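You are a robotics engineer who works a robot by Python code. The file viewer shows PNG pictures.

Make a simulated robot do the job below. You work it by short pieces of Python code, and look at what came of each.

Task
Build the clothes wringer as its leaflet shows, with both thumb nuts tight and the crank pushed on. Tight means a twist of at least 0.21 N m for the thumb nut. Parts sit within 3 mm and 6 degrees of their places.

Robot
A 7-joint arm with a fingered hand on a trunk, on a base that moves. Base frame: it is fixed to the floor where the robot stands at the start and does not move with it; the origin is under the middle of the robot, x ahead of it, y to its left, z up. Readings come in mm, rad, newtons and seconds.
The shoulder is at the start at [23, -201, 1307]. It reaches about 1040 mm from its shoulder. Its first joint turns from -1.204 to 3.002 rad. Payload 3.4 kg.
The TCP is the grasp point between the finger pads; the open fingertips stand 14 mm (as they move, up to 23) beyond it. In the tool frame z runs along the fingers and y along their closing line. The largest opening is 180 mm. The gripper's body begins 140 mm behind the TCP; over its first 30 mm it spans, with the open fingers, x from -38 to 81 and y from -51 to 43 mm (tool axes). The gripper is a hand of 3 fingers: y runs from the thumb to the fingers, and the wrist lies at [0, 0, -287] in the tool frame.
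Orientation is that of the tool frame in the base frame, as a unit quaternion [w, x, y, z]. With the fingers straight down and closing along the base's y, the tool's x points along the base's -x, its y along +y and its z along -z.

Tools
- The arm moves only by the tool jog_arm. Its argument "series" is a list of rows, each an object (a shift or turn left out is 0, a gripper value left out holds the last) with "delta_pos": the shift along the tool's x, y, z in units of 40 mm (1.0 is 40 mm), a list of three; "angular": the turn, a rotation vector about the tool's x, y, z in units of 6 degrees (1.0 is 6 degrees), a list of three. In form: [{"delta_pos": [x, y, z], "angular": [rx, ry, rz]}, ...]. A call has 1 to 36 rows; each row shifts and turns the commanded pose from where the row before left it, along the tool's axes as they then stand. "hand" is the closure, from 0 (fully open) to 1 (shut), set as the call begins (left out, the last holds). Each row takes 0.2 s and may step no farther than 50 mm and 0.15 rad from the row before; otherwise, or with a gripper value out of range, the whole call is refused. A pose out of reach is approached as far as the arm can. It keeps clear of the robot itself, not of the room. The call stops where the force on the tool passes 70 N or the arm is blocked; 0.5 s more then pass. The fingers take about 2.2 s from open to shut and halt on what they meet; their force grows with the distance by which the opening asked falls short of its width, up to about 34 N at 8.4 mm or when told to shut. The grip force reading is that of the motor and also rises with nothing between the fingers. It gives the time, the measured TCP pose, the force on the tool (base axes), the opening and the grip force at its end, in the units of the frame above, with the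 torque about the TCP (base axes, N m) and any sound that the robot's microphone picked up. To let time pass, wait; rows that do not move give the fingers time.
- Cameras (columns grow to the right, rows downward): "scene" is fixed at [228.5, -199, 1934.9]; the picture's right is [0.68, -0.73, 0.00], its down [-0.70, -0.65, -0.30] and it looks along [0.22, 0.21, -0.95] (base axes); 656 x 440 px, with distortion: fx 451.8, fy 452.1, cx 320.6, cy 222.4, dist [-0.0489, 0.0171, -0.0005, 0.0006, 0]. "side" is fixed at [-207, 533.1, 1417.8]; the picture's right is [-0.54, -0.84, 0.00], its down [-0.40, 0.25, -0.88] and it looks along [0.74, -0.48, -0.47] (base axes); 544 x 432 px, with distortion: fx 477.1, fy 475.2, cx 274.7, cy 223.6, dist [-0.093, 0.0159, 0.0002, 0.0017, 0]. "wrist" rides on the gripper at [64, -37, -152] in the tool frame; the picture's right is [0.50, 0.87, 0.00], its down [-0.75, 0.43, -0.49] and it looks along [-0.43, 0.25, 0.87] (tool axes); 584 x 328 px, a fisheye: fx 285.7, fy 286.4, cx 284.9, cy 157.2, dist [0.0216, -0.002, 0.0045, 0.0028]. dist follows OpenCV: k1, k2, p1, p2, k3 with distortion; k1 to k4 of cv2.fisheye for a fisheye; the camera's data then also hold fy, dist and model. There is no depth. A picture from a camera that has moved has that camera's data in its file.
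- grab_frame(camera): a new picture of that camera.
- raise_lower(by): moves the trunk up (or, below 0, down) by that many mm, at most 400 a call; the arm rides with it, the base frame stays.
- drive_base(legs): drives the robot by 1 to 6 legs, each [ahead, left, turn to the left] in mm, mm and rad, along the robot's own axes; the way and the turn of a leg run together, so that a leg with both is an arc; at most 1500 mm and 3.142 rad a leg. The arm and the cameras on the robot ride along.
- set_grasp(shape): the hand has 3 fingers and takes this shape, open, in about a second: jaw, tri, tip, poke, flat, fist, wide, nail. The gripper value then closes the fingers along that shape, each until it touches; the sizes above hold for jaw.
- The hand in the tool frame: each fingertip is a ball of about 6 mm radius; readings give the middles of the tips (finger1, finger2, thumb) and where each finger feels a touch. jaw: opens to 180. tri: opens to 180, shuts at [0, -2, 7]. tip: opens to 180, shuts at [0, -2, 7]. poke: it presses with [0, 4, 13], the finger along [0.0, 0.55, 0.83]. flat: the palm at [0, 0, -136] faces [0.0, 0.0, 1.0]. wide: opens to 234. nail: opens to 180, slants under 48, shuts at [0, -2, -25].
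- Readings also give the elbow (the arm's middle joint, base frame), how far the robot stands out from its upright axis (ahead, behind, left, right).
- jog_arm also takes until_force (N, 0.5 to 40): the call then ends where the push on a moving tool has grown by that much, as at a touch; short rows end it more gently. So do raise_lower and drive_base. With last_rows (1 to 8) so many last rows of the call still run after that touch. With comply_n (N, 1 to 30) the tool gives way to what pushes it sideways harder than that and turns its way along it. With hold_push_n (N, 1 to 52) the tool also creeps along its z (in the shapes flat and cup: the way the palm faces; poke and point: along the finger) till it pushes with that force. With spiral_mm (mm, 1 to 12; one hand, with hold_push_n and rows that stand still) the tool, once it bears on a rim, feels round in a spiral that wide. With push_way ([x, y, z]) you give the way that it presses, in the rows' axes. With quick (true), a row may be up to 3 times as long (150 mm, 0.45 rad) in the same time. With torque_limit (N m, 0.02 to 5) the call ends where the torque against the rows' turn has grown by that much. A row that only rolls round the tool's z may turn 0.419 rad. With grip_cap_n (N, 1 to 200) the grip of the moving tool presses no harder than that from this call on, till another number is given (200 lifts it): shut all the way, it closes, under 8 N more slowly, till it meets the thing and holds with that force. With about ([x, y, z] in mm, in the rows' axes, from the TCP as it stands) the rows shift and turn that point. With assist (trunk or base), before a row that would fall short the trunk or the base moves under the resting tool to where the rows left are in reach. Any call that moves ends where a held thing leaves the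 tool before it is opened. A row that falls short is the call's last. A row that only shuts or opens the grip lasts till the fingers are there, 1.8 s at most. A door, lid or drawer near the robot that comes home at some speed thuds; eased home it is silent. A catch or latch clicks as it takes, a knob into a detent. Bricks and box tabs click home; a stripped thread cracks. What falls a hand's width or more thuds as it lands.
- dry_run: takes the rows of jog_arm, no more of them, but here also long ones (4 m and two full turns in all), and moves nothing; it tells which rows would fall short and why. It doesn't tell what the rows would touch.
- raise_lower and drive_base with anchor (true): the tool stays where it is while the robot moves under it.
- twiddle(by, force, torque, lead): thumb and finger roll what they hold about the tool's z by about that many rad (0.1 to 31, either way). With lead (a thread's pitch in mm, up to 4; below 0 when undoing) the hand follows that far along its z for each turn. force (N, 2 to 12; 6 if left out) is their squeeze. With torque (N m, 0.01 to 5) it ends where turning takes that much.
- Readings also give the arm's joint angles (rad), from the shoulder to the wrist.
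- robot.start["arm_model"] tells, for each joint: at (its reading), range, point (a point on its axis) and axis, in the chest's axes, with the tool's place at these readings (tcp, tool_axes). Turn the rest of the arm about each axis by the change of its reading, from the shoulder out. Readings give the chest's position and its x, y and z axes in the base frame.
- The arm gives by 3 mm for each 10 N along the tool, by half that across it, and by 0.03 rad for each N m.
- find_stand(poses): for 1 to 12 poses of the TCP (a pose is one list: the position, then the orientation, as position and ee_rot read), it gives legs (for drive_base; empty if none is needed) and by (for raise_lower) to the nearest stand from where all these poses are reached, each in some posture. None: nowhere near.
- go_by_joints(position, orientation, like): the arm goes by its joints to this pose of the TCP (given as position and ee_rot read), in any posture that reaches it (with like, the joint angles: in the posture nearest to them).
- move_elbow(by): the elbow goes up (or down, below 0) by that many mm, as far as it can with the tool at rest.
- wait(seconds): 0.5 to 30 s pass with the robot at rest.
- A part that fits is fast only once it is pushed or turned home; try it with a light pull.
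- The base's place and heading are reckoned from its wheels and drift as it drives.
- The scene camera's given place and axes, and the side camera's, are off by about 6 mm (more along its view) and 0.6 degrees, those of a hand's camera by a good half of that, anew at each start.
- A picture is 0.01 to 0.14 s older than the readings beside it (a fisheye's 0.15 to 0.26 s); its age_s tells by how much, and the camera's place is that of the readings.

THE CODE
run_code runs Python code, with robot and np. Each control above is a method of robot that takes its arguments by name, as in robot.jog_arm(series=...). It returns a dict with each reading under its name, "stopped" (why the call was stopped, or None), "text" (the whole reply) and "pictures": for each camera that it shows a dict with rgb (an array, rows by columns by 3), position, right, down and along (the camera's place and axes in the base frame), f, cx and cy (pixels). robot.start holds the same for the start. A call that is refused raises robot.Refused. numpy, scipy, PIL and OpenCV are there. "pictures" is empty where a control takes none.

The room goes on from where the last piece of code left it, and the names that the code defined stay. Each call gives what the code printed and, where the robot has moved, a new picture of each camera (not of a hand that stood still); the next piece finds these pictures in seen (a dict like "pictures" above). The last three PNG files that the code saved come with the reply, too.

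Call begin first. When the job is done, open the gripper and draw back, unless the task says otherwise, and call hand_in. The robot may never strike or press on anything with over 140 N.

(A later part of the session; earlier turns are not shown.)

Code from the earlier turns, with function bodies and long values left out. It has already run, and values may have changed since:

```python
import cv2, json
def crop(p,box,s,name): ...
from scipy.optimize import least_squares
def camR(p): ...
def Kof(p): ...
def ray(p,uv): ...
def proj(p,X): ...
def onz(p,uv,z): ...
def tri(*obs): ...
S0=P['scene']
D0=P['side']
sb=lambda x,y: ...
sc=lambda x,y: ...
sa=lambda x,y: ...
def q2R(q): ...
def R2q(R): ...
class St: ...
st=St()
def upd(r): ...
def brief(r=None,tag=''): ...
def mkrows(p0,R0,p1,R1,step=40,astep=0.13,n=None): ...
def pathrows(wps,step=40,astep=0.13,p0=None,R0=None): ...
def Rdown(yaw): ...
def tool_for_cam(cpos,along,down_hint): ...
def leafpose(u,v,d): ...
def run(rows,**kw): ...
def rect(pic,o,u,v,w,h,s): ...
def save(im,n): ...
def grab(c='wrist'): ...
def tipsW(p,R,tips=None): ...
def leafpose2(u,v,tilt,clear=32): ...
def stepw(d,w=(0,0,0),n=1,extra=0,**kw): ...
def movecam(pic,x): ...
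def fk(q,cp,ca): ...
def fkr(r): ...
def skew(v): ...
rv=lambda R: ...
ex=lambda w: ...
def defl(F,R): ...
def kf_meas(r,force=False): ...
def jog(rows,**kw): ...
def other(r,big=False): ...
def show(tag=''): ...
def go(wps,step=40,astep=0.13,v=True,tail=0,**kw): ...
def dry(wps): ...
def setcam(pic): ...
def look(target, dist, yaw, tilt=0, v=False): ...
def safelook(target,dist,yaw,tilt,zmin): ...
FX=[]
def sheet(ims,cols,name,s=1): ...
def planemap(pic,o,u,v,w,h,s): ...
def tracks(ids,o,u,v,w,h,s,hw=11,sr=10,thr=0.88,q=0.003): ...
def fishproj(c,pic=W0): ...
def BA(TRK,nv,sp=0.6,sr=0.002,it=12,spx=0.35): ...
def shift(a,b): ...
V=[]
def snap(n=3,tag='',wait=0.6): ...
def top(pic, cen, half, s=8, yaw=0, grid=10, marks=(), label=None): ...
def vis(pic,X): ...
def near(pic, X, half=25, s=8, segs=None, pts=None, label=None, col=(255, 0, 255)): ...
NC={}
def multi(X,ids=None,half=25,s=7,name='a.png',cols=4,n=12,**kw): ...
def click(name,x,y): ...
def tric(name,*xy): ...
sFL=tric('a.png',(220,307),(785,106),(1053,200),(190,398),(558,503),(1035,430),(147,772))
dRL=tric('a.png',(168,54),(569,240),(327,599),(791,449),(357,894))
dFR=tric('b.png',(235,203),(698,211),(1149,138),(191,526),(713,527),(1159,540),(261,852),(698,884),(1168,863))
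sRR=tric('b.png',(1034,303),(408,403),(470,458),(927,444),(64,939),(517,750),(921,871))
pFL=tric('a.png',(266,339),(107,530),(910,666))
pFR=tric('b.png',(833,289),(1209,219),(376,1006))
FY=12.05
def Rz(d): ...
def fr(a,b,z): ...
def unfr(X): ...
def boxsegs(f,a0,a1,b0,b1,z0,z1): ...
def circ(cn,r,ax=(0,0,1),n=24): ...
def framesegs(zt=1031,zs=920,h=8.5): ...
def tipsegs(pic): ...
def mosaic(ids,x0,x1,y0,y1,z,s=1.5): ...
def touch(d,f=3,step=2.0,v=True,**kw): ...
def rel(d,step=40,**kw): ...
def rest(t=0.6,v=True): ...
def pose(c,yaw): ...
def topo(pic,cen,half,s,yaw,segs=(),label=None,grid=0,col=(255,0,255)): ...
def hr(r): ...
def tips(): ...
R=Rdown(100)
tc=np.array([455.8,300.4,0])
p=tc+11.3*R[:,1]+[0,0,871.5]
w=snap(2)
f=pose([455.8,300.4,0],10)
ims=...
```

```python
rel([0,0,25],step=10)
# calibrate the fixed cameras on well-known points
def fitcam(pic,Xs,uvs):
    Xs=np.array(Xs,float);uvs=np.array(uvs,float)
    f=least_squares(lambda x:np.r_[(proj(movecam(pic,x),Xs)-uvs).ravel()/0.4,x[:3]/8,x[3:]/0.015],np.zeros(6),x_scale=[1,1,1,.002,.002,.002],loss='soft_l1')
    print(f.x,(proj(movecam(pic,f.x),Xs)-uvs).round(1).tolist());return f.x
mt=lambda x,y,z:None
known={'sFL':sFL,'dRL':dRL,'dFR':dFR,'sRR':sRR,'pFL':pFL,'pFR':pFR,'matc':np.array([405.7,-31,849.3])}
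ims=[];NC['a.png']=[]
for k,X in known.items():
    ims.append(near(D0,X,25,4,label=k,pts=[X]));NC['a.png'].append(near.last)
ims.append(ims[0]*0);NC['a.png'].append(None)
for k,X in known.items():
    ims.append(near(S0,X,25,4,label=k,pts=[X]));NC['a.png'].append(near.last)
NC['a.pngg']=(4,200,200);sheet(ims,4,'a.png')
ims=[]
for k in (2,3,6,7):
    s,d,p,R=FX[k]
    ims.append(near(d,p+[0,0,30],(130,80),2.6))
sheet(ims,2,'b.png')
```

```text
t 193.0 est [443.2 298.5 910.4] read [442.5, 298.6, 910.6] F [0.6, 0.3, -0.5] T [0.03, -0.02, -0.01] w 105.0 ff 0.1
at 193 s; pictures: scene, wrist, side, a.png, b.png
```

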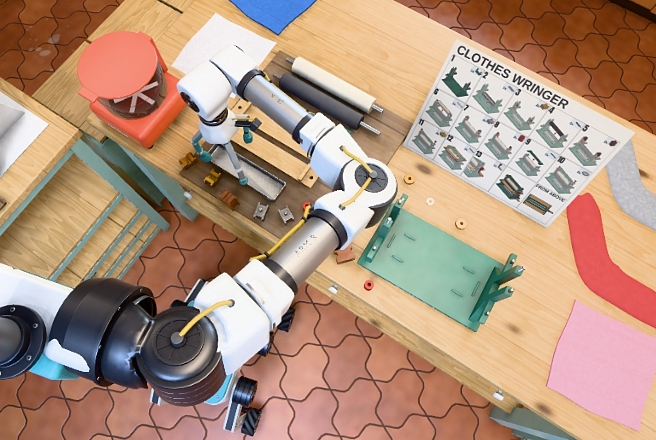

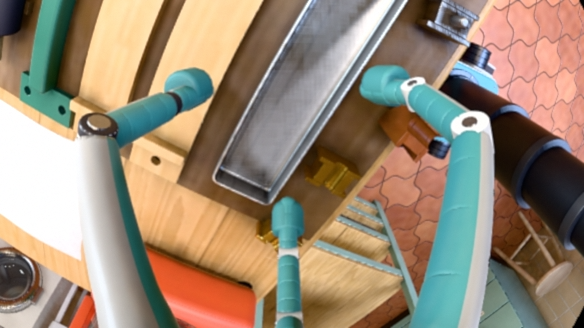

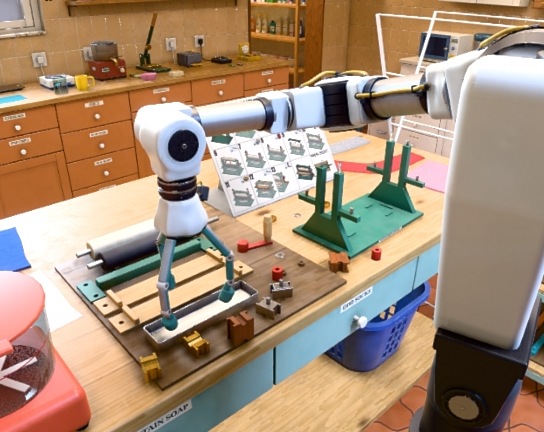

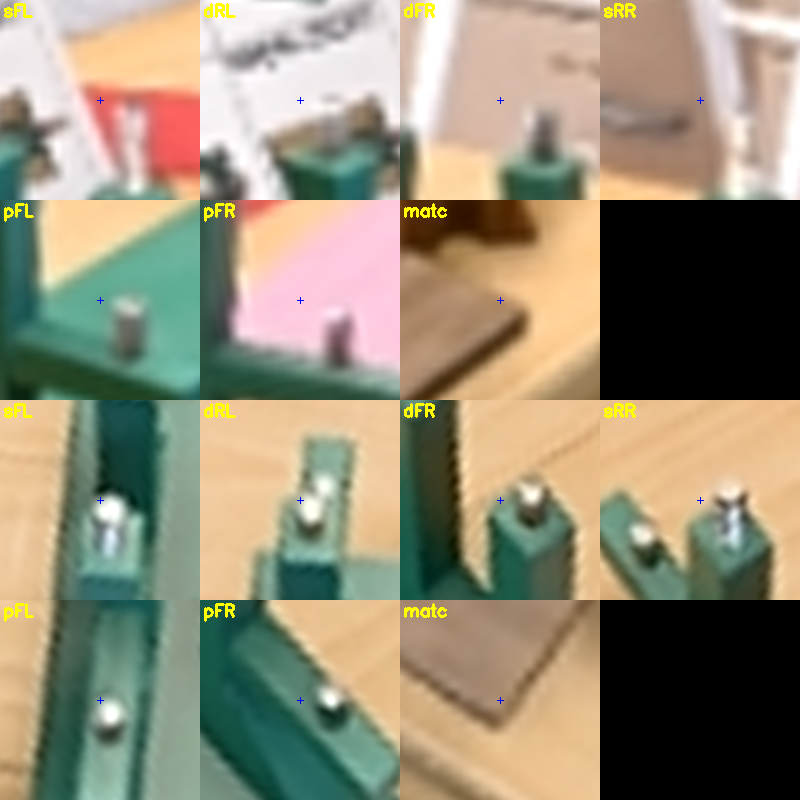

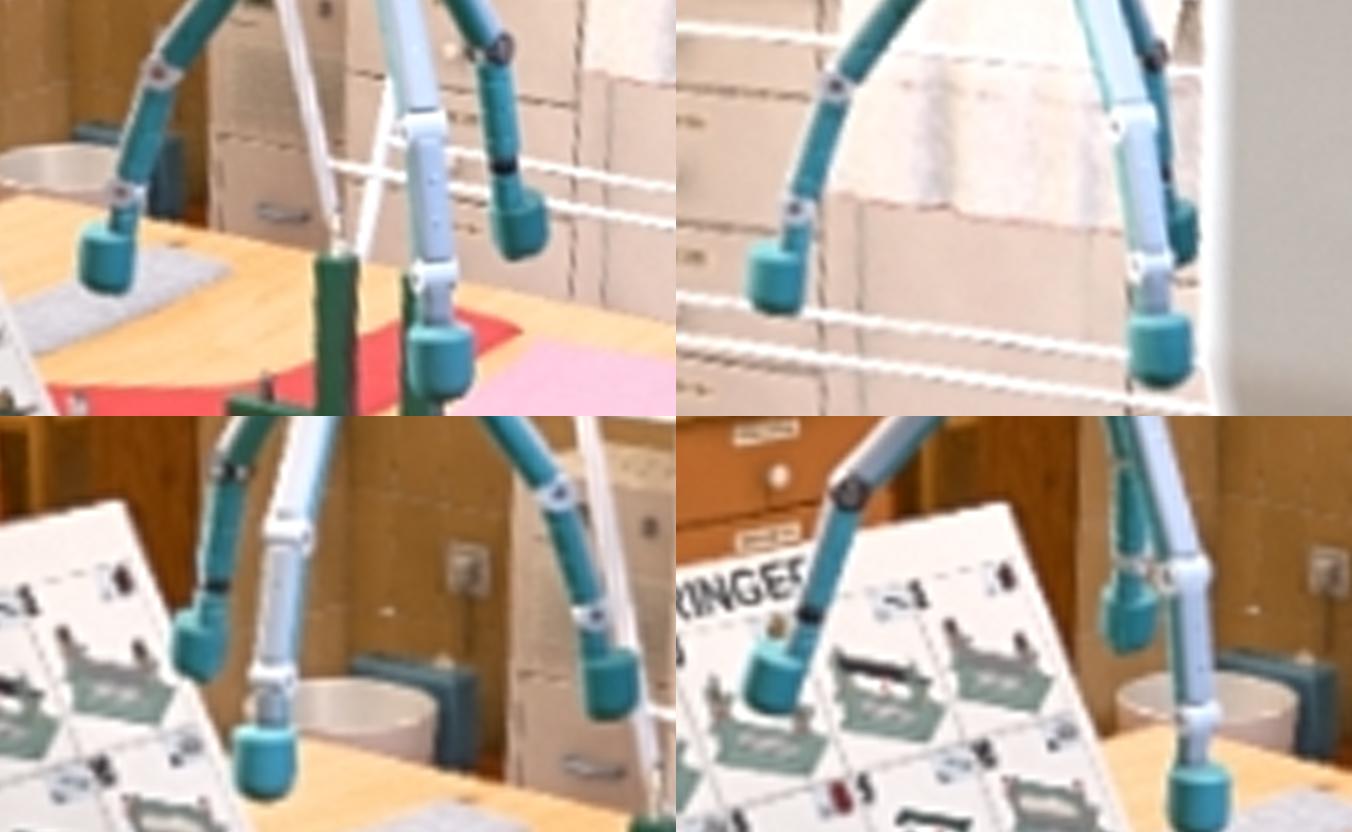

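```python
obs=[click('a.png',*a)[1] for a in [(133,109),(335,110),(542,112),(741,116),(128,303),(338,312),(528,311)]]
xd=fitcam(D0,list(known.values()),obs)
obs=[click('a.png',*a)[1] for a in [(110,509),(311,510),(531,492),(731,494),(108,716),(330,697),(495,727)]]
xs=fitcam(S0,list(known.values()),obs)
def fixed(c,n=2):
    ps=[grab(c) for i in range(n)];p=dict(ps[-1]);p['rgb']=np.mean([q['rgb'].astype(np.float32) for q in ps],axis=0).round().astype(np.uint8)
    return movecam(p,xd if c=='side' else xs)
tc=f(-12.2,-29,0);print(tc)
R=Rdown(280);p=tc+12.3*R[:,1]+[0,0,871.5]
wps=[(st.pe+[0,0,50],None),(p+[0,0,90],Rdown(190)),(p+[0,0,90],R),(p+[0,0,30],R)]
print(dry(wps+[(p,R),(p+[0,0,250],R),(fr(12,0,1120),Rdown(282)),(fr(12,0,880),Rdown(282))]))
go(wps);w=snap(2)
f=pose(tc,10)
save(topo(w,f(0,0,872),(130,75),5,10,boxsegs(f,-27.2,27.2,-109.2,109.2,872,872)+tipsegs(w),label='now',grid=10),'a.png')
```

```text
[ 0.731  1.325 -0.986 -0.003 -0.001  0.008] [[-0.0, 0.0], [-0.2, -0.1], [-0.2, 0.1], [0.0, -0.3], [0.4, 0.8], [0.1, 0.1], [-0.1, -0.2]]
[  1.449   1.365 -14.668   0.003  -0.006   0.002] [[-0.0, 0.2], [0.1, -0.1], [-0.3, -0.0], [-0.1, -0.3], [0.2, 0.2], [0.2, 0.3], [-0.1, -0.4]]
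[448.821 269.722   0.   ]
every row is in reach
fingertips at the last pose, as now bent (base frame): [[621.0, -174.0, 872.0], [642.0, -271.0, 872.0], [546.0, -241.0, 872.0]]
 t 199.7 est [461.1 272.4 900.7] read [461.1, 272.6, 900.4] F [-0.6, -0.4, 0.6] T [-0.02, 0.04, 0.03] w 105.0 ff 0.1
at 200 s; pictures: scene, wrist, side, a.png
```

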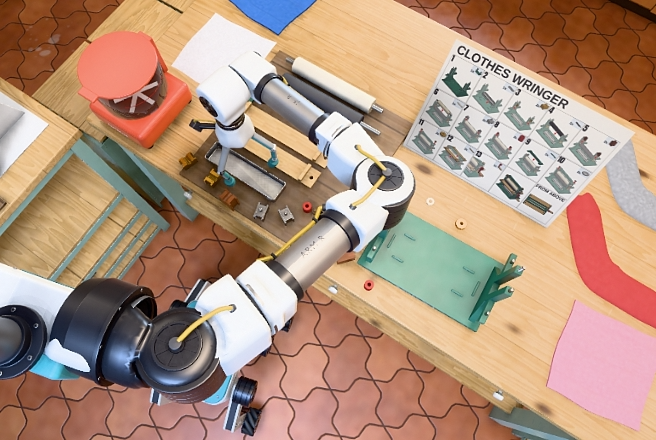

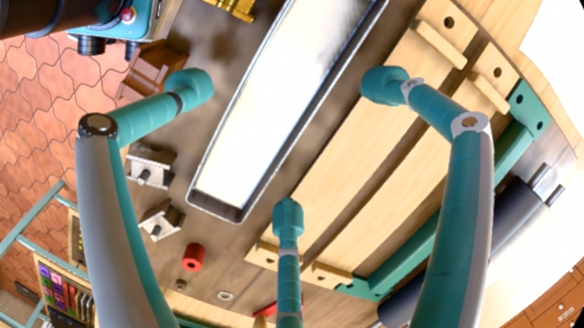

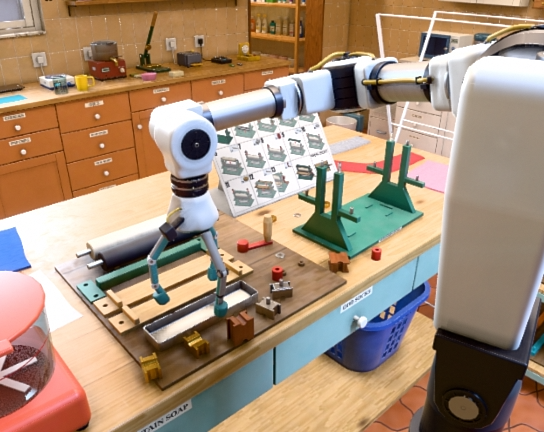

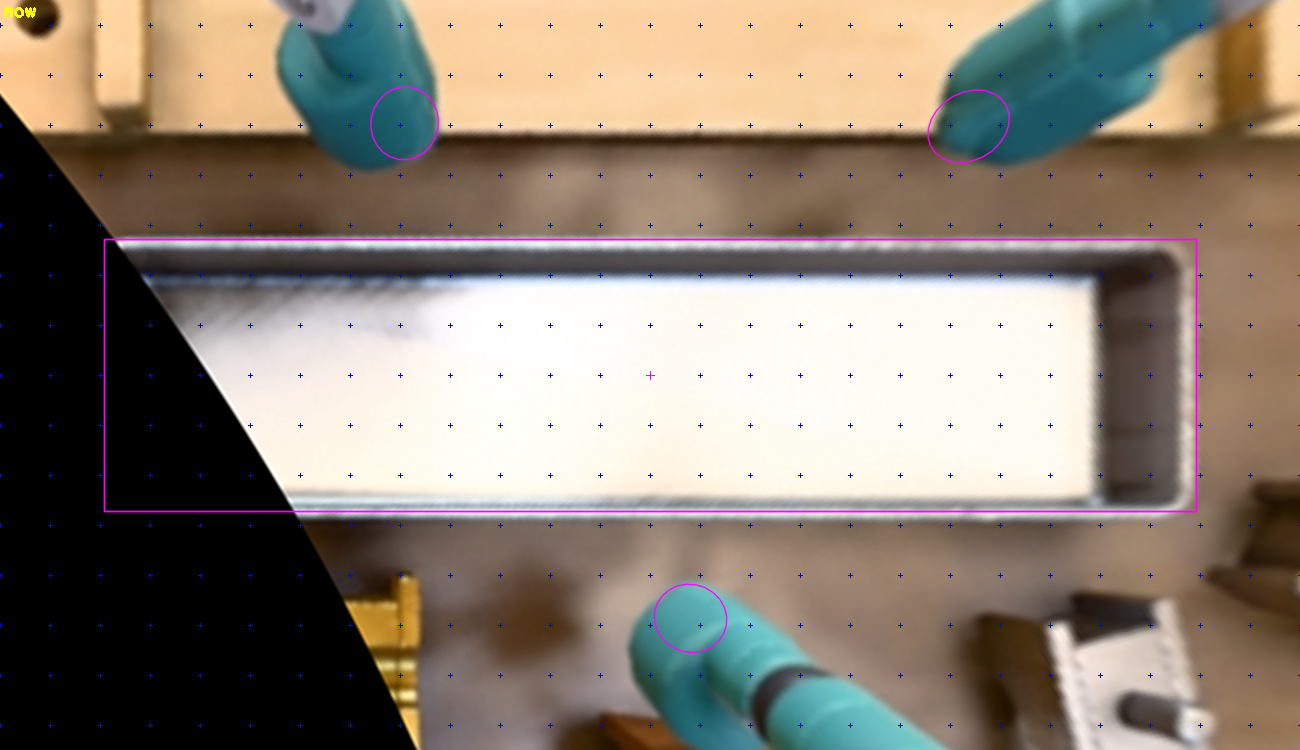

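```python
tc=f(-0.6,1.0,0);p=tc+12.0*R[:,1]+[0,0,870.5]
r=go([(p,R)],step=5,until_force=4);tips()
if not r['stopped']:
    jog([{}],hand=1,grip_cap_n=12);rest();tips()
    rest(1.0);tips()
    w=snap(2);f=pose(tc,10)
    save(topo(w,f(0,0,872),(130,75),5,10,boxsegs(f,-27.2,27.2,-109.2,109.2,872,872)+tipsegs(w),label='now',grid=10),'a.png')
```

```text
t 202.3 est [459.3 273.  871.3] read [458.6, 273.3, 872.4] F [-0.7, 0.6, -0.7] T [-0.02, 0.02, 0.0] w 105.0 ff 0.1 
   tips [[50.2, 29.4, 7.7], [-50.2, 28.7, 8.1], [0.1, -58.5, 7.0]] touch None w 105.0 ff 0.1
rest t 205.6 est [459.1 273.  870.9] read [458.7, 272.7, 870.5] F [0.1, -0.5, -0.8] T [0.0, 0.01, 0.0] w 65.7 ff 11.8 
    > touch: [[22.5, 12.5, 5.6], [-26.2, 12.4, 6.1], [0.7, -42.9, 7.3]]
   tips [[23.1, 16.1, 5.7], [-26.3, 17.6, 5.9], [-0.3, -45.9, 7.0]] touch [[22.5, 12.5, 5.6], [-26.2, 12.4, 6.1], [0.7, -42.9, 7.3]] w 65.7 ff 11.8
rest t 206.6 est [459.1 273.  870.9] read [458.7, 272.7, 870.5] F [0.1, -1.1, 0.1] T [-0.01, -0.02, -0.01] w 66.0 ff 11.8 
    > touch: [[22.9, 12.8, 6.2], [-25.9, 12.0, 6.1], [-0.5, -44.1, 7.6]]
   tips [[23.2, 16.1, 5.4], [-25.8, 15.4, 5.7], [-0.1, -47.4, 7.3]] touch [[22.9, 12.8, 6.2], [-25.9, 12.0, 6.1], [-0.5, -44.1, 7.6]] w 66.0 ff 11.8
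at 207 s; pictures: scene, wrist, side, a.png
```

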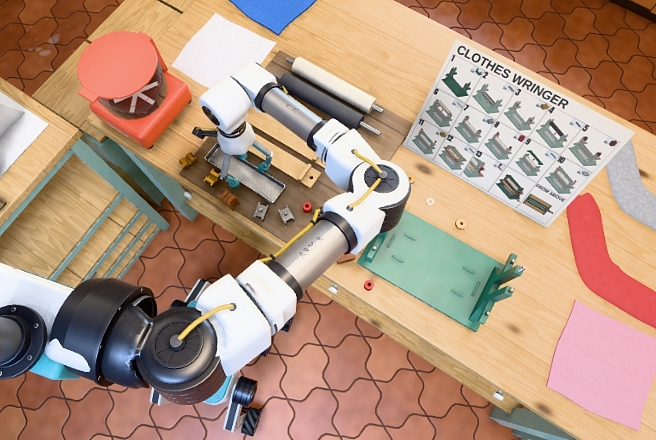

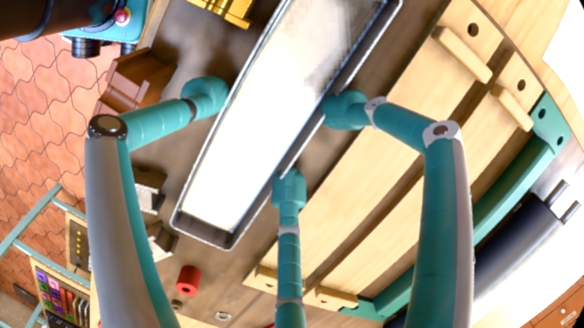

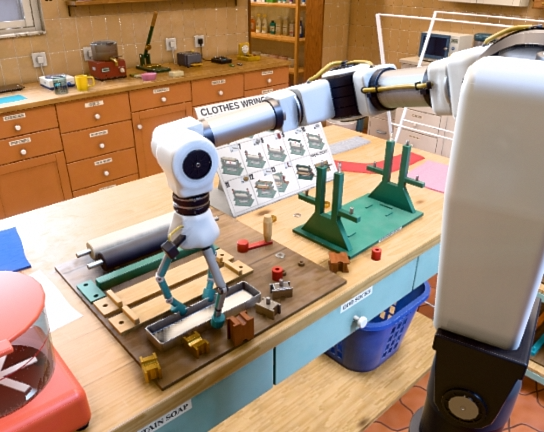

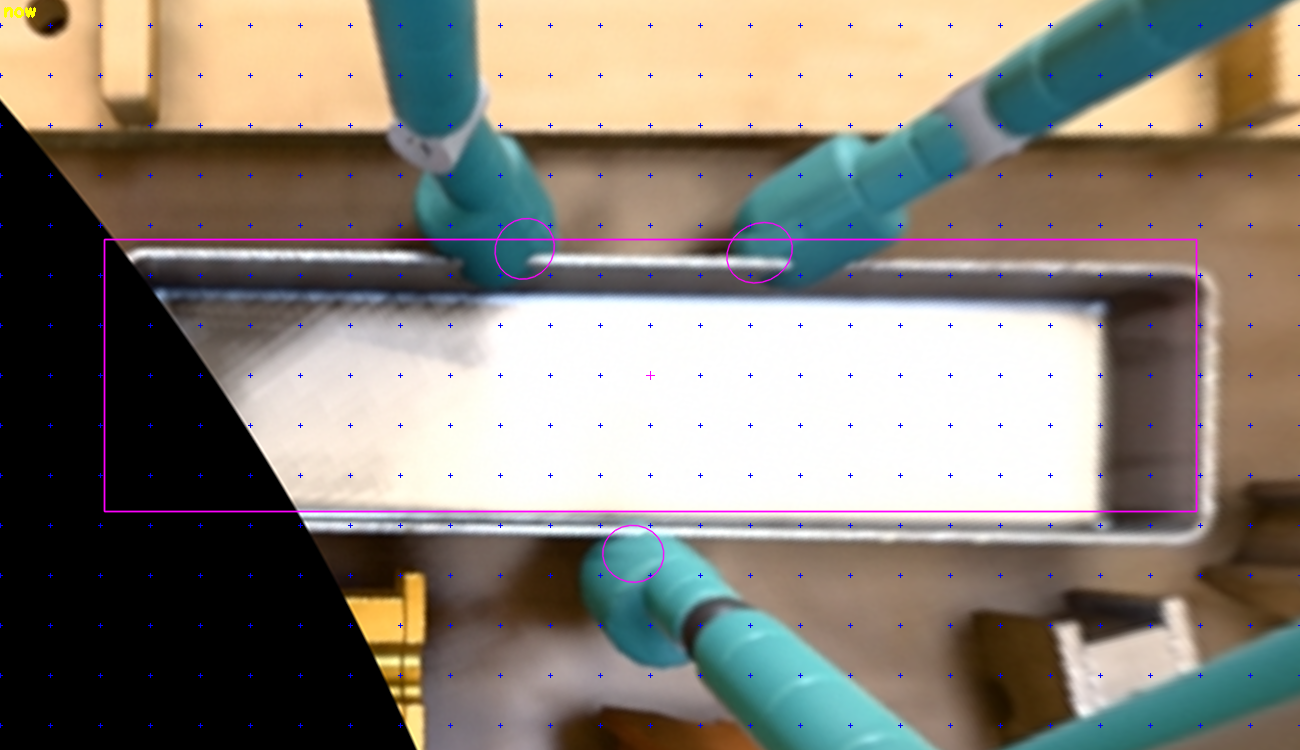

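```python
rel([0,0,15],step=5);rel([0,0,65],step=20);tips()
w=snap(3)
def inhand(pic,t=(0,0,0),yaw=0):
    # frame with a along tool y, b along tool x, z up (for a tool pointing down)
    M=pic['Re']@np.array([[0,1,0],[1,0,0],[0,0,-1.]]).T@Rz(yaw);o=pic['pe']+pic['Re']@np.array(t,float)
    return lambda a,b,z:o+M@np.array([a,b,z],float)
g=inhand(w,(-4,-16,-0.8),-1)
save(topo(w,g(0,0,0),(130,60),5,10,boxsegs(g,-27.2,27.2,-109.2,109.2,0,0)+boxsegs(g,-26,26,-108,108,-21,-21)[:1],label='now'),'a.png')
sheet([near(fixed('side'),g(0,0,0),(150,80),4,segs=boxsegs(g,-28,28,-110,110,-22.5,0))],1,'b.png')
```

```text
t 208.4 est [458.8 273.1 886.2] read [457.8, 273.4, 887.0] F [0.3, -0.7, -1.3] T [-0.05, -0.02, 0.0] w 66.0 ff 12.3 
    > touch: [[22.5, 13.3, 5.6], [-26.3, 11.9, 5.6], [-0.2, -44.1, 7.4]]
 t 209.7 est [458.8 272.8 951. ] read [458.7, 272.1, 950.3] F [0.5, -0.1, -0.3] T [0.02, -0.04, -0.06] w 66.5 ff 11.9 
    > touch: [[23.1, 13.5, 5.9], [-27.2, 11.7, 6.3], [0.3, -44.5, 6.8]]
   tips [[23.2, 16.1, 5.4], [-27.4, 16.6, 5.5], [-0.1, -47.4, 7.3]] touch [[23.1, 13.5, 5.9], [-27.2, 11.7, 6.3], [0.3, -44.5, 6.8]] w 66.5 ff 11.9
at 210 s; pictures: scene, wrist, side, a.png, b.png
```

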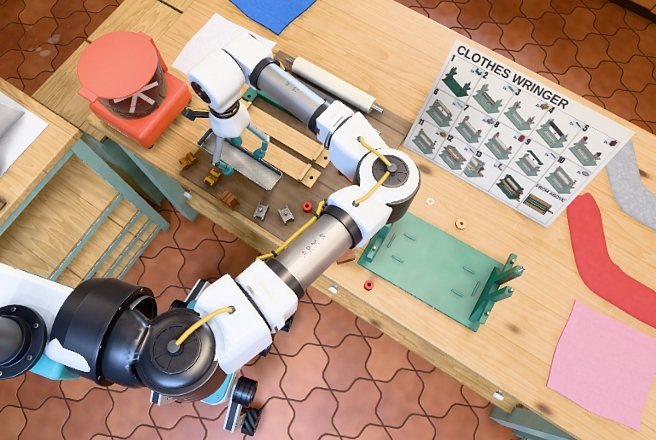

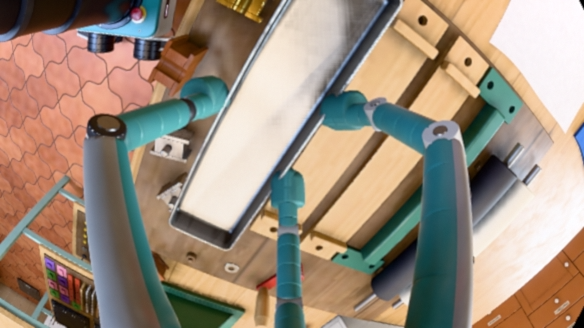

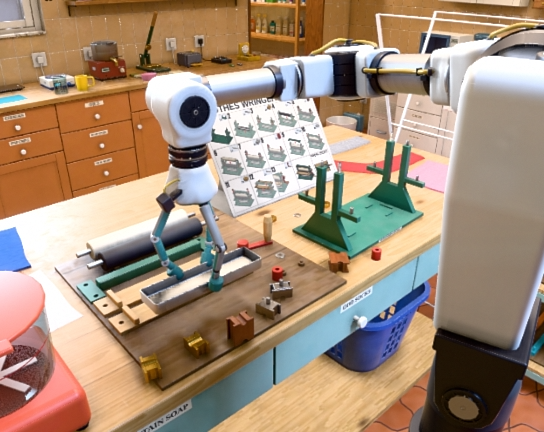

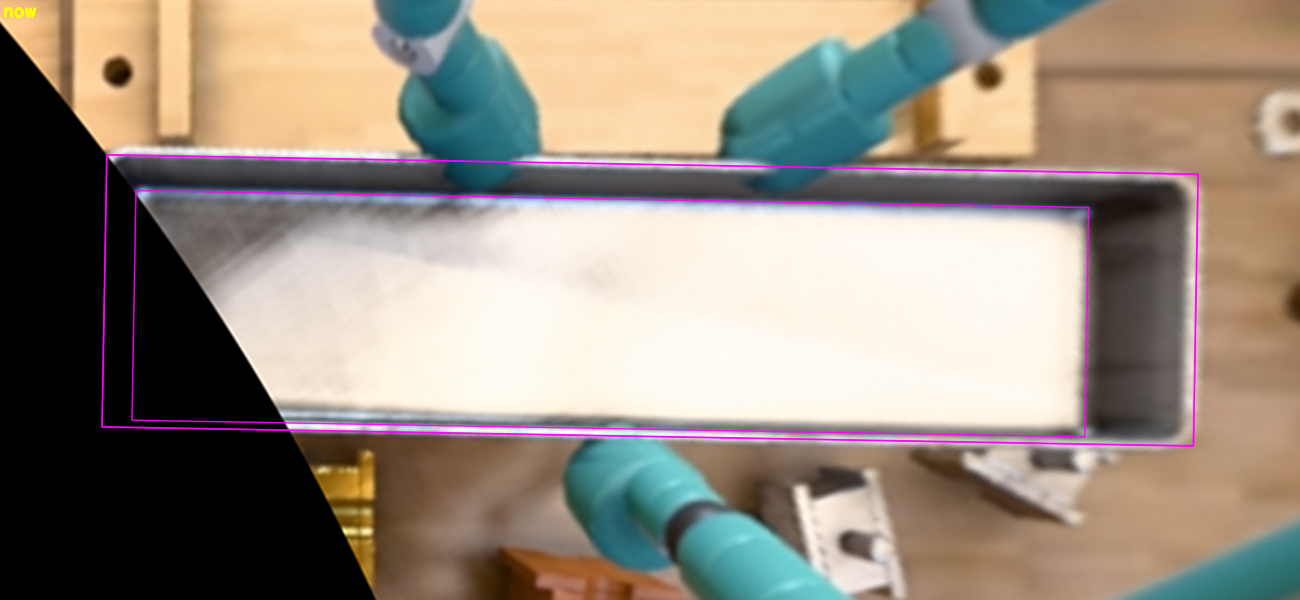

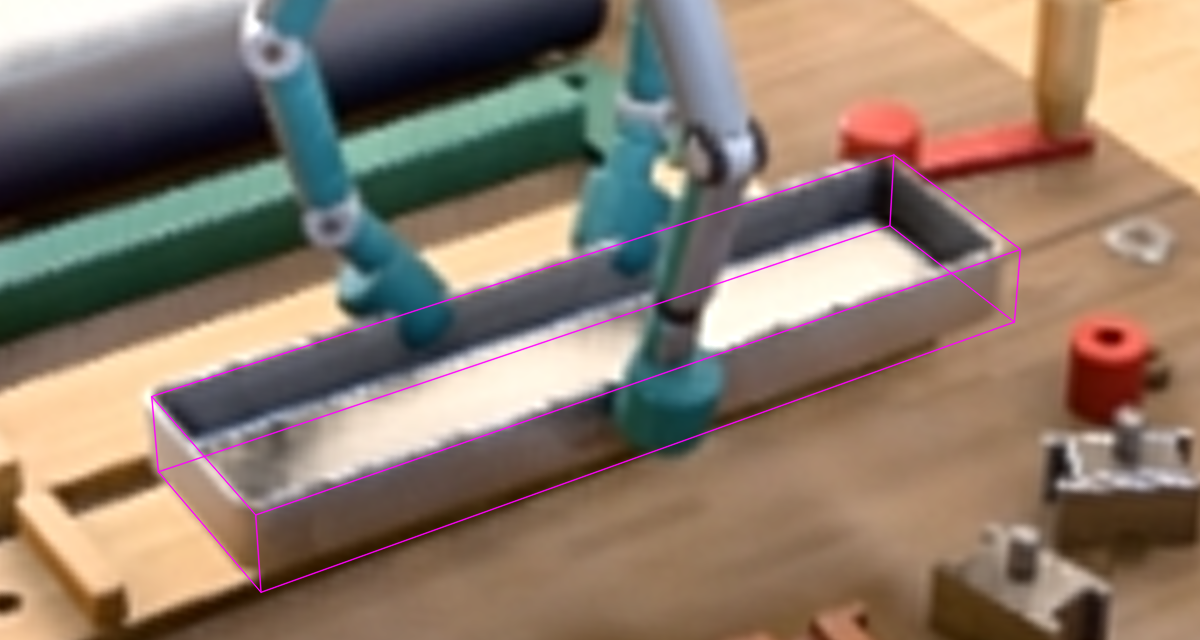

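```python
def toolfor(X,yaw_obj,t,yaw_in,flip=False):
    # the in-hand frame's a axis (tool y turned by yaw_in) gets heading yaw_obj
    R=Rdown((yaw_obj-90-yaw_in));return np.array(X,float)-R@np.array(t,float),R
tin=(-3.3,-15.8,-0.8);yin=-1
p,R=toolfor(fr(0,0,877),FY,tin,yin);print(p)
go([(st.pe*[1,1,0]+[0,0,1110],None),(p*[1,1,0]+[0,0,1110],R)],step=30);tips()
go([(p+[0,0,40],R)],step=20,until_force=6)
go([(p+[0,0,10],R)],step=8,until_force=4)
w=snap(3);g=inhand(w,tin,yin)
def guides(z=857):
    S=[]
    for s in(-1,1):
        S+=boxsegs(fr,-20,20,s*113,s*117,z,z)[:1]
        for t in(-1,1): S+=boxsegs(fr,s*30.5,s*34.5,t*65,t*95,z,z)[:1]
    return S
save(topo(w,fr(0,0,860),(140,65),5,FY,boxsegs(g,-27.2,27.2,-109.2,109.2,0,0)[:1]+guides(),label='now'),'a.png')
```

```text
[ 604.647 -225.218  876.2  ]
 t 216.2 est [ 603.8 -226.2 1111.6] read [603.9, -226.8, 1112.0] F [0.6, 0.6, -0.8] T [0.03, -0.02, 0.0] w 65.3 ff 11.5 
    > touch: [[23.2, 12.9, 5.6], [-27.1, 12.1, 6.2], [-0.4, -44.1, 6.7]]
   tips [[23.2, 16.1, 5.4], [-27.4, 16.6, 5.5], [-0.1, -47.4, 7.3]] touch [[23.2, 12.9, 5.6], [-27.1, 12.1, 6.2], [-0.4, -44.1, 6.7]] w 65.3 ff 11.5
 t 224.7 est [ 604.3 -224.5  916.1] read [604.0, -223.8, 916.0] F [-0.2, -0.3, -0.9] T [0.01, -0.01, -0.03] w 65.3 ff 12.2 
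    > touch: [[23.4, 13.5, 5.5], [-26.5, 12.1, 5.2], [-0.4, -44.1, 6.6]]
 t 226.4 est [ 604.4 -225.5  886. ] read [604.1, -225.9, 885.7] F [-0.1, -1.0, -1.4] T [-0.04, -0.01, 0.04] w 65.3 ff 11.8 
    > touch: [[23.5, 12.6, 5.6], [-27.2, 11.6, 6.3], [-0.2, -43.7, 6.1]]
at 227 s; pictures: scene, wrist, side, a.png
```

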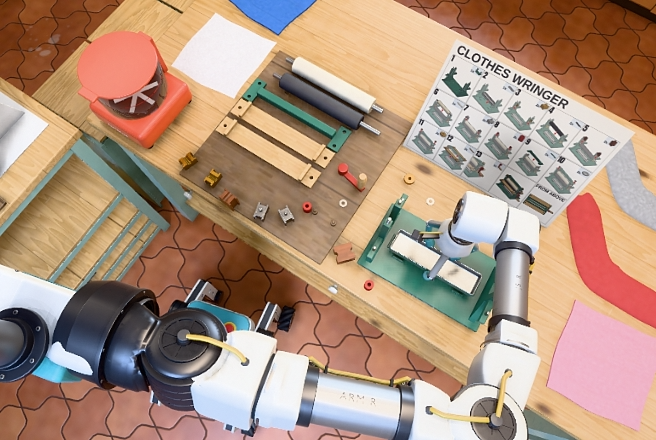

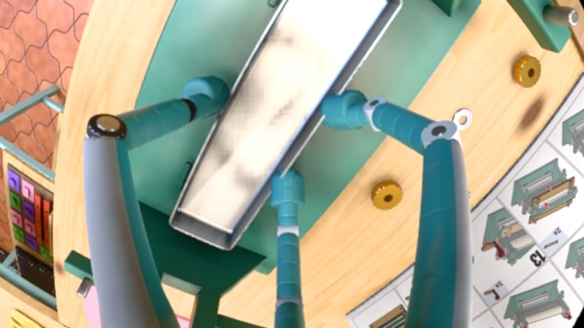

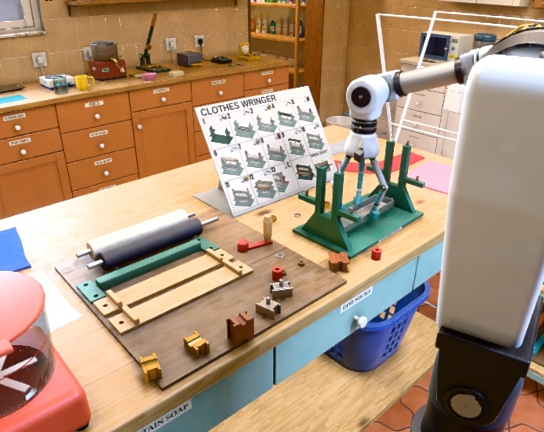

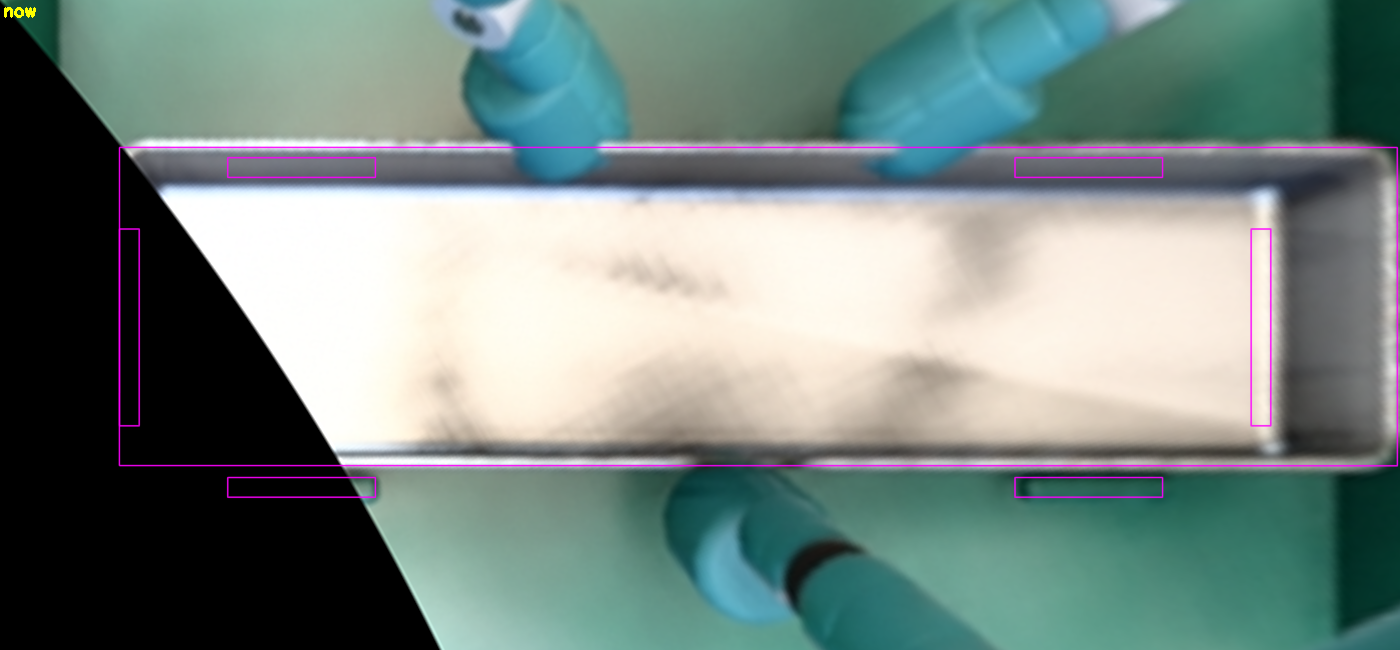

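```python
rel(Rz(FY)@[-0.4,-0.5,0])
touch([0,0,-16],3,1.0);tips()
jog([{}],hand=hr(60));tips()
rel([0,0,30],step=10);go([(fr(60,0,1090),Rdown(240))])
w=snap(3)
save(topo(w,fr(0,0,860),(140,65),5,FY,boxsegs(fr,-27.2,27.2,-109.2,109.2,876,876)[:1]+guides(),label='now'),'a.png')
```

```text
t 227.2 est [ 604.1 -226.   886. ] read [604.1, -226.4, 885.5] F [-0.2, -0.1, -1.6] T [-0.01, -0.03, 0.04] w 65.3 ff 12.1 
    > touch: [[22.9, 12.5, 5.6], [-26.6, 11.6, 6.2], [-0.1, -44.3, 6.5]]
touch t 230.4 est [ 604.6 -226.5  873.5] read [604.9, -226.8, 873.5] F [0.2, 1.1, 0.2] T [0.02, -0.06, 0.0] w 65.3 ff 11.8 STOP:stopped in row 14: the force on the tool changed by as much as was asked; the commanded pose now lies on the row's line, as far along as the tool got
    > touch: [[23.5, 12.3, 5.1], [-27.1, 12.0, 5.9], [-1.1, -43.3, 6.9]]
   tips [[23.2, 16.1, 5.4], [-27.4, 16.6, 5.5], [-0.1, -47.4, 7.3]] touch [[23.5, 12.3, 5.1], [-27.1, 12.0, 5.9], [-1.1, -43.3, 6.9]] w 65.3 ff 11.8
   tips [[51.5, 30.5, 7.7], [-52.2, 30.8, 7.8], [-0.1, -61.4, 7.4]] touch None w 106.6 ff 0.1
 t 233.3 est [ 604.7 -226.2  904.2] read [604.5, -224.7, 904.2] F [0.5, 0.0, 0.0] T [0.01, -0.01, 0.02] w 106.5 ff 0.1 
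 t 235.0 est [ 648.8 -218.7 1090.2] read [648.6, -217.7, 1090.5] F [0.6, 0.2, -0.3] T [0.0, 0.01, -0.02] w 106.6 ff 0.0
at 236 s; pictures: scene, wrist, side, a.png
```

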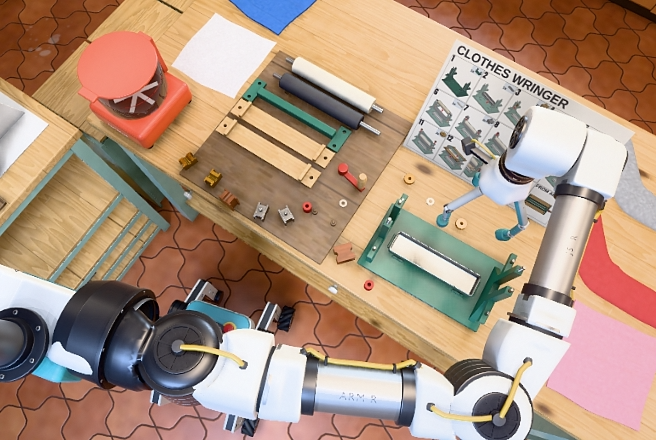

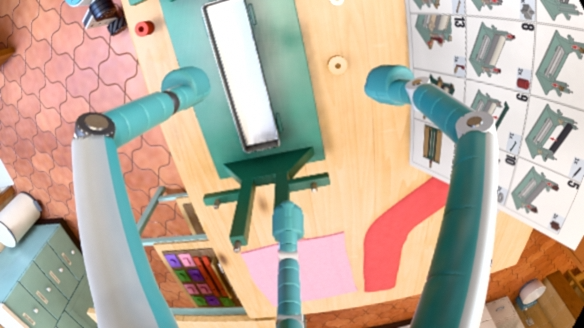

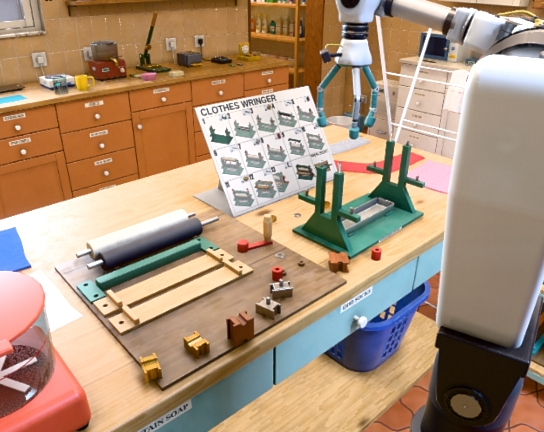

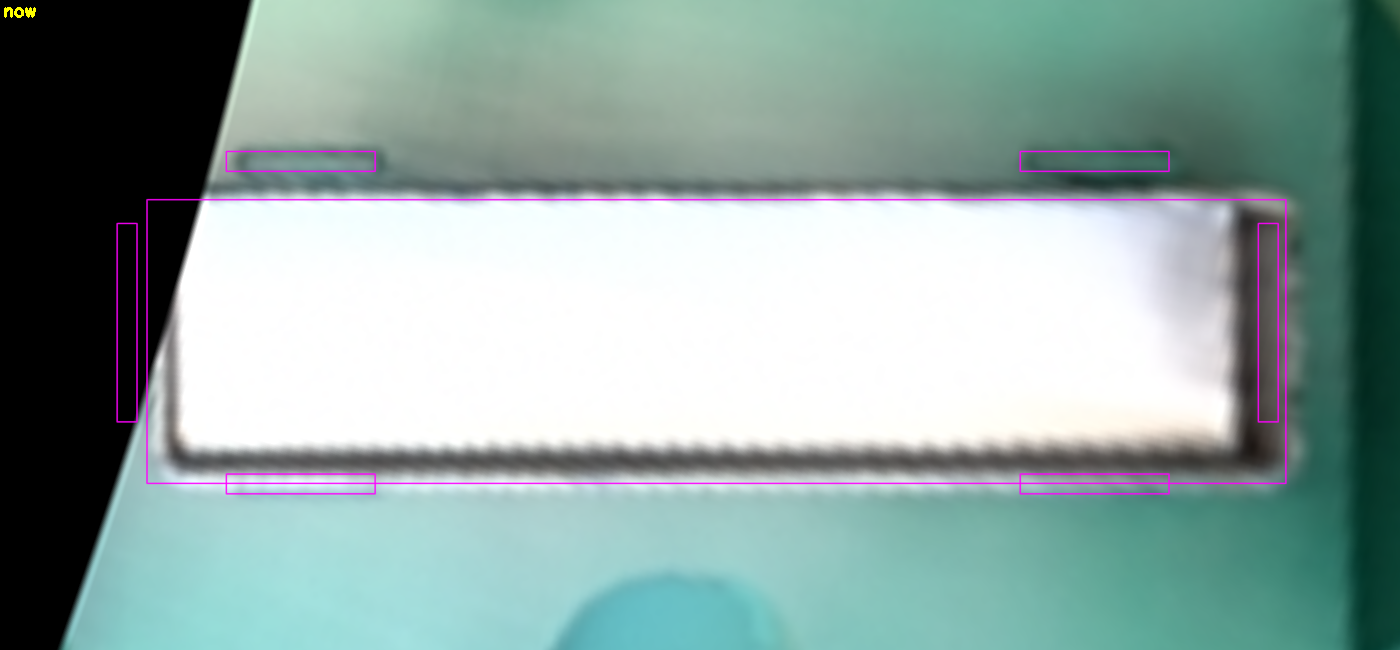

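```python
def blocksegs(f,h,z0=0,L=20.5,W=13,n=9,d=15.5,bottom=True,gr=6.5):
    o=[(-L,-W),(L,-W),(L,-n),(d,-n),(d,n),(L,n),(L,W),(-L,W),(-L,n),(-d,n),(-d,-n),(-L,-n),(-L,-W)]
    S=[[f(a,b,z0+h) for a,b in o]]
    if gr: S+=[[f(s*gr,-W,z0+h),f(s*gr,W,z0+h)] for s in(-1,1)]
    if bottom:
        S+=[[f(a,b,z0) for a,b in[(-L,-W),(L,-W),(L,W),(-L,W),(-L,-W)]]]+[[f(a,b,z0),f(a,b,z0+h)] for a in(-L,L) for b in(-W,W)]
    return S
wps=[([560,50,1100],Rdown(200)),([410,310,960],Rdown(190)),([410,340,915],Rdown(190))]
print(dry(wps+[([365,400,915],Rdown(190)),([363,403,865],Rdown(190))]))
go(wps,hand=hr(45));A1=snap(3)
go([([385,325,915],Rdown(120))]);A2=snap(3)
ids=[len(V)-2,len(V)-1,2,1]
multi([378,321,868],ids=ids,half=32,s=5.5,name='a.png',cols=4)
multi([363,403,868],ids=ids[:3]+[6],half=32,s=5.5,name='b.png',cols=4)
multi([368,243,875],ids=ids[:3]+[6],half=32,s=5.5,name='c.png',cols=4)
```

```text
every row is in reach
fingertips at the last pose, as now bent (base frame): [[420.0, 381.0, 860.0], [317.0, 363.0, 859.0], [352.0, 462.0, 860.0]]
 t 240.6 est [409.3 341.5 916.8] read [409.1, 342.1, 917.1] F [-0.7, -0.4, 0.0] T [-0.01, -0.01, 0.01] w 77.2 ff 0.0 
 t 243.8 est [385.2 323.4 914.6] read [385.5, 322.0, 914.3] F [-0.5, 0.1, -0.4] T [-0.03, -0.02, 0.01] w 77.2 ff 0.2
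at 244 s; pictures: scene, wrist, side, a.png, b.png, c.png
```

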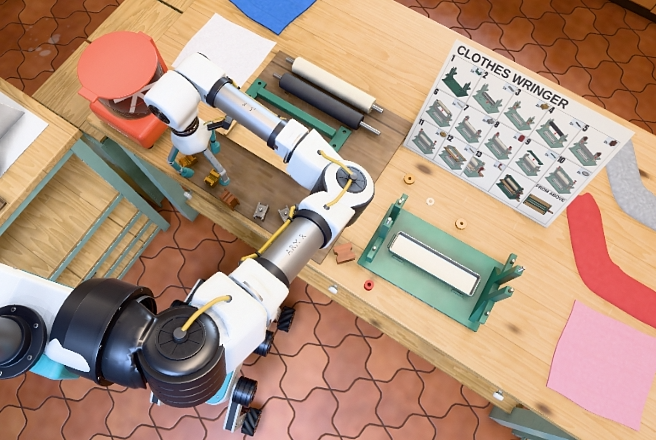

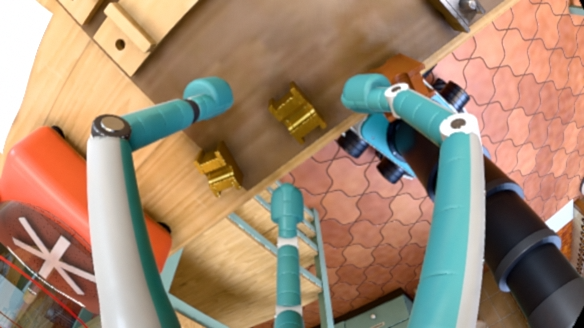

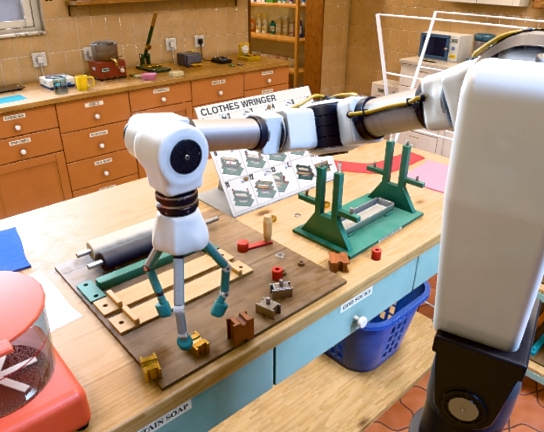

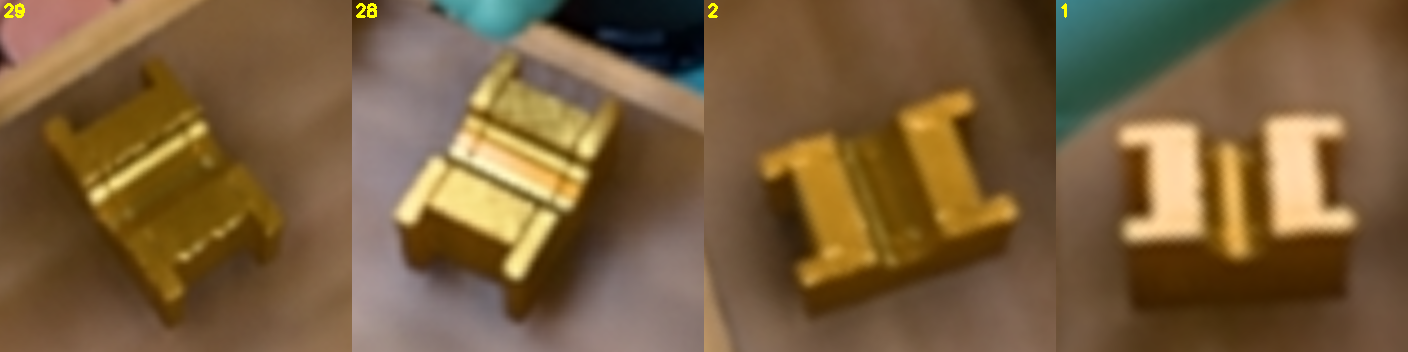

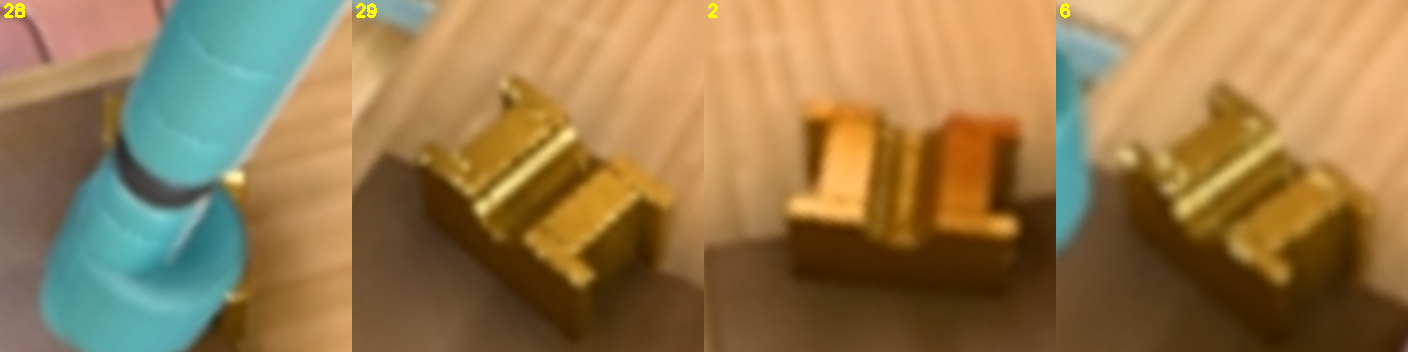

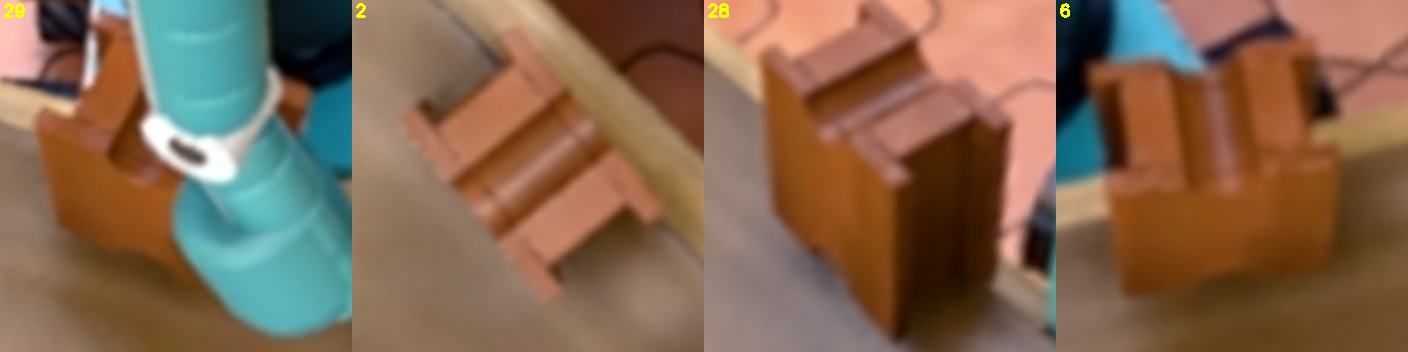

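```python
def fitblock(name,clicks,x0,free=True,L=20.5,W=13):
    obs=[click(name,*c) for c in clicks]
    def corners(x):
        f=pose([x[0],x[1],0],x[3]);l,w=(x[4],x[5]) if free else (L,W);return np.array([f(a*l,b*w,x[2]) for a in(-1,1) for b in(-1,1)])
    def res(x):
        C=corners(x);o=[]
        for p,u in obs:
            d=proj(p,C)-u;o.append(d[np.argmin(np.linalg.norm(d,axis=1))])
        return np.concatenate(o)
    best=None
    for dy in(-20,0,20):
        x=np.array(list(x0)+([L,W] if free else []),float);x[3]+=dy
        f=least_squares(res,x,loss='soft_l1')
        if best is None or f.cost<best.cost: best=f
    print(best.x.round(2),'rms',np.sqrt(np.mean(best.fun**2)).round(2));return best.x
bB=fitblock('a.png',[(155,56),(42,122),(168,298),(283,214),(508,48),(619,102),(519,283),(392,214),(970,90),(758,158),(802,286),(1020,214),(1117,125),(1343,116),(1358,228),(1121,241)],[378,321,868,10])
bA=fitblock('b.png',[(513,73),(415,157),(581,286),(675,198),(806,102),(1019,119),(1020,236),(788,218)],[363,403,868,0])
nA=fitblock('c.png',[(512,28),(401,120),(552,302),(664,211),(868,0),(760,58),(899,189),(1011,116),(1088,66),(1312,38),(1338,163),(1109,193)],[368,243,889,90])
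for nm,x,h,ids_ in(('a.png',bB,bB[2]-849,ids),('b.png',bA,bA[2]-849,ids[:3]+[6]),('c.png',nA,nA[2]-849,ids[:3]+[6])):
    multi([x[0],x[1],x[2]-5],ids=ids_,half=32,s=5.5,name=nm,cols=4,segs=blocksegs(pose([x[0],x[1],849],x[3]),h))
```

```text
[378.51 317.72 872.25   9.68  20.24  12.53] rms 0.87
[367.8  401.35 873.64  -5.92  19.83  12.64] rms 0.43
[365.72 240.12 894.11  94.34  19.8   12.28] rms 0.42
at 244 s; pictures: a.png, b.png, c.png
```

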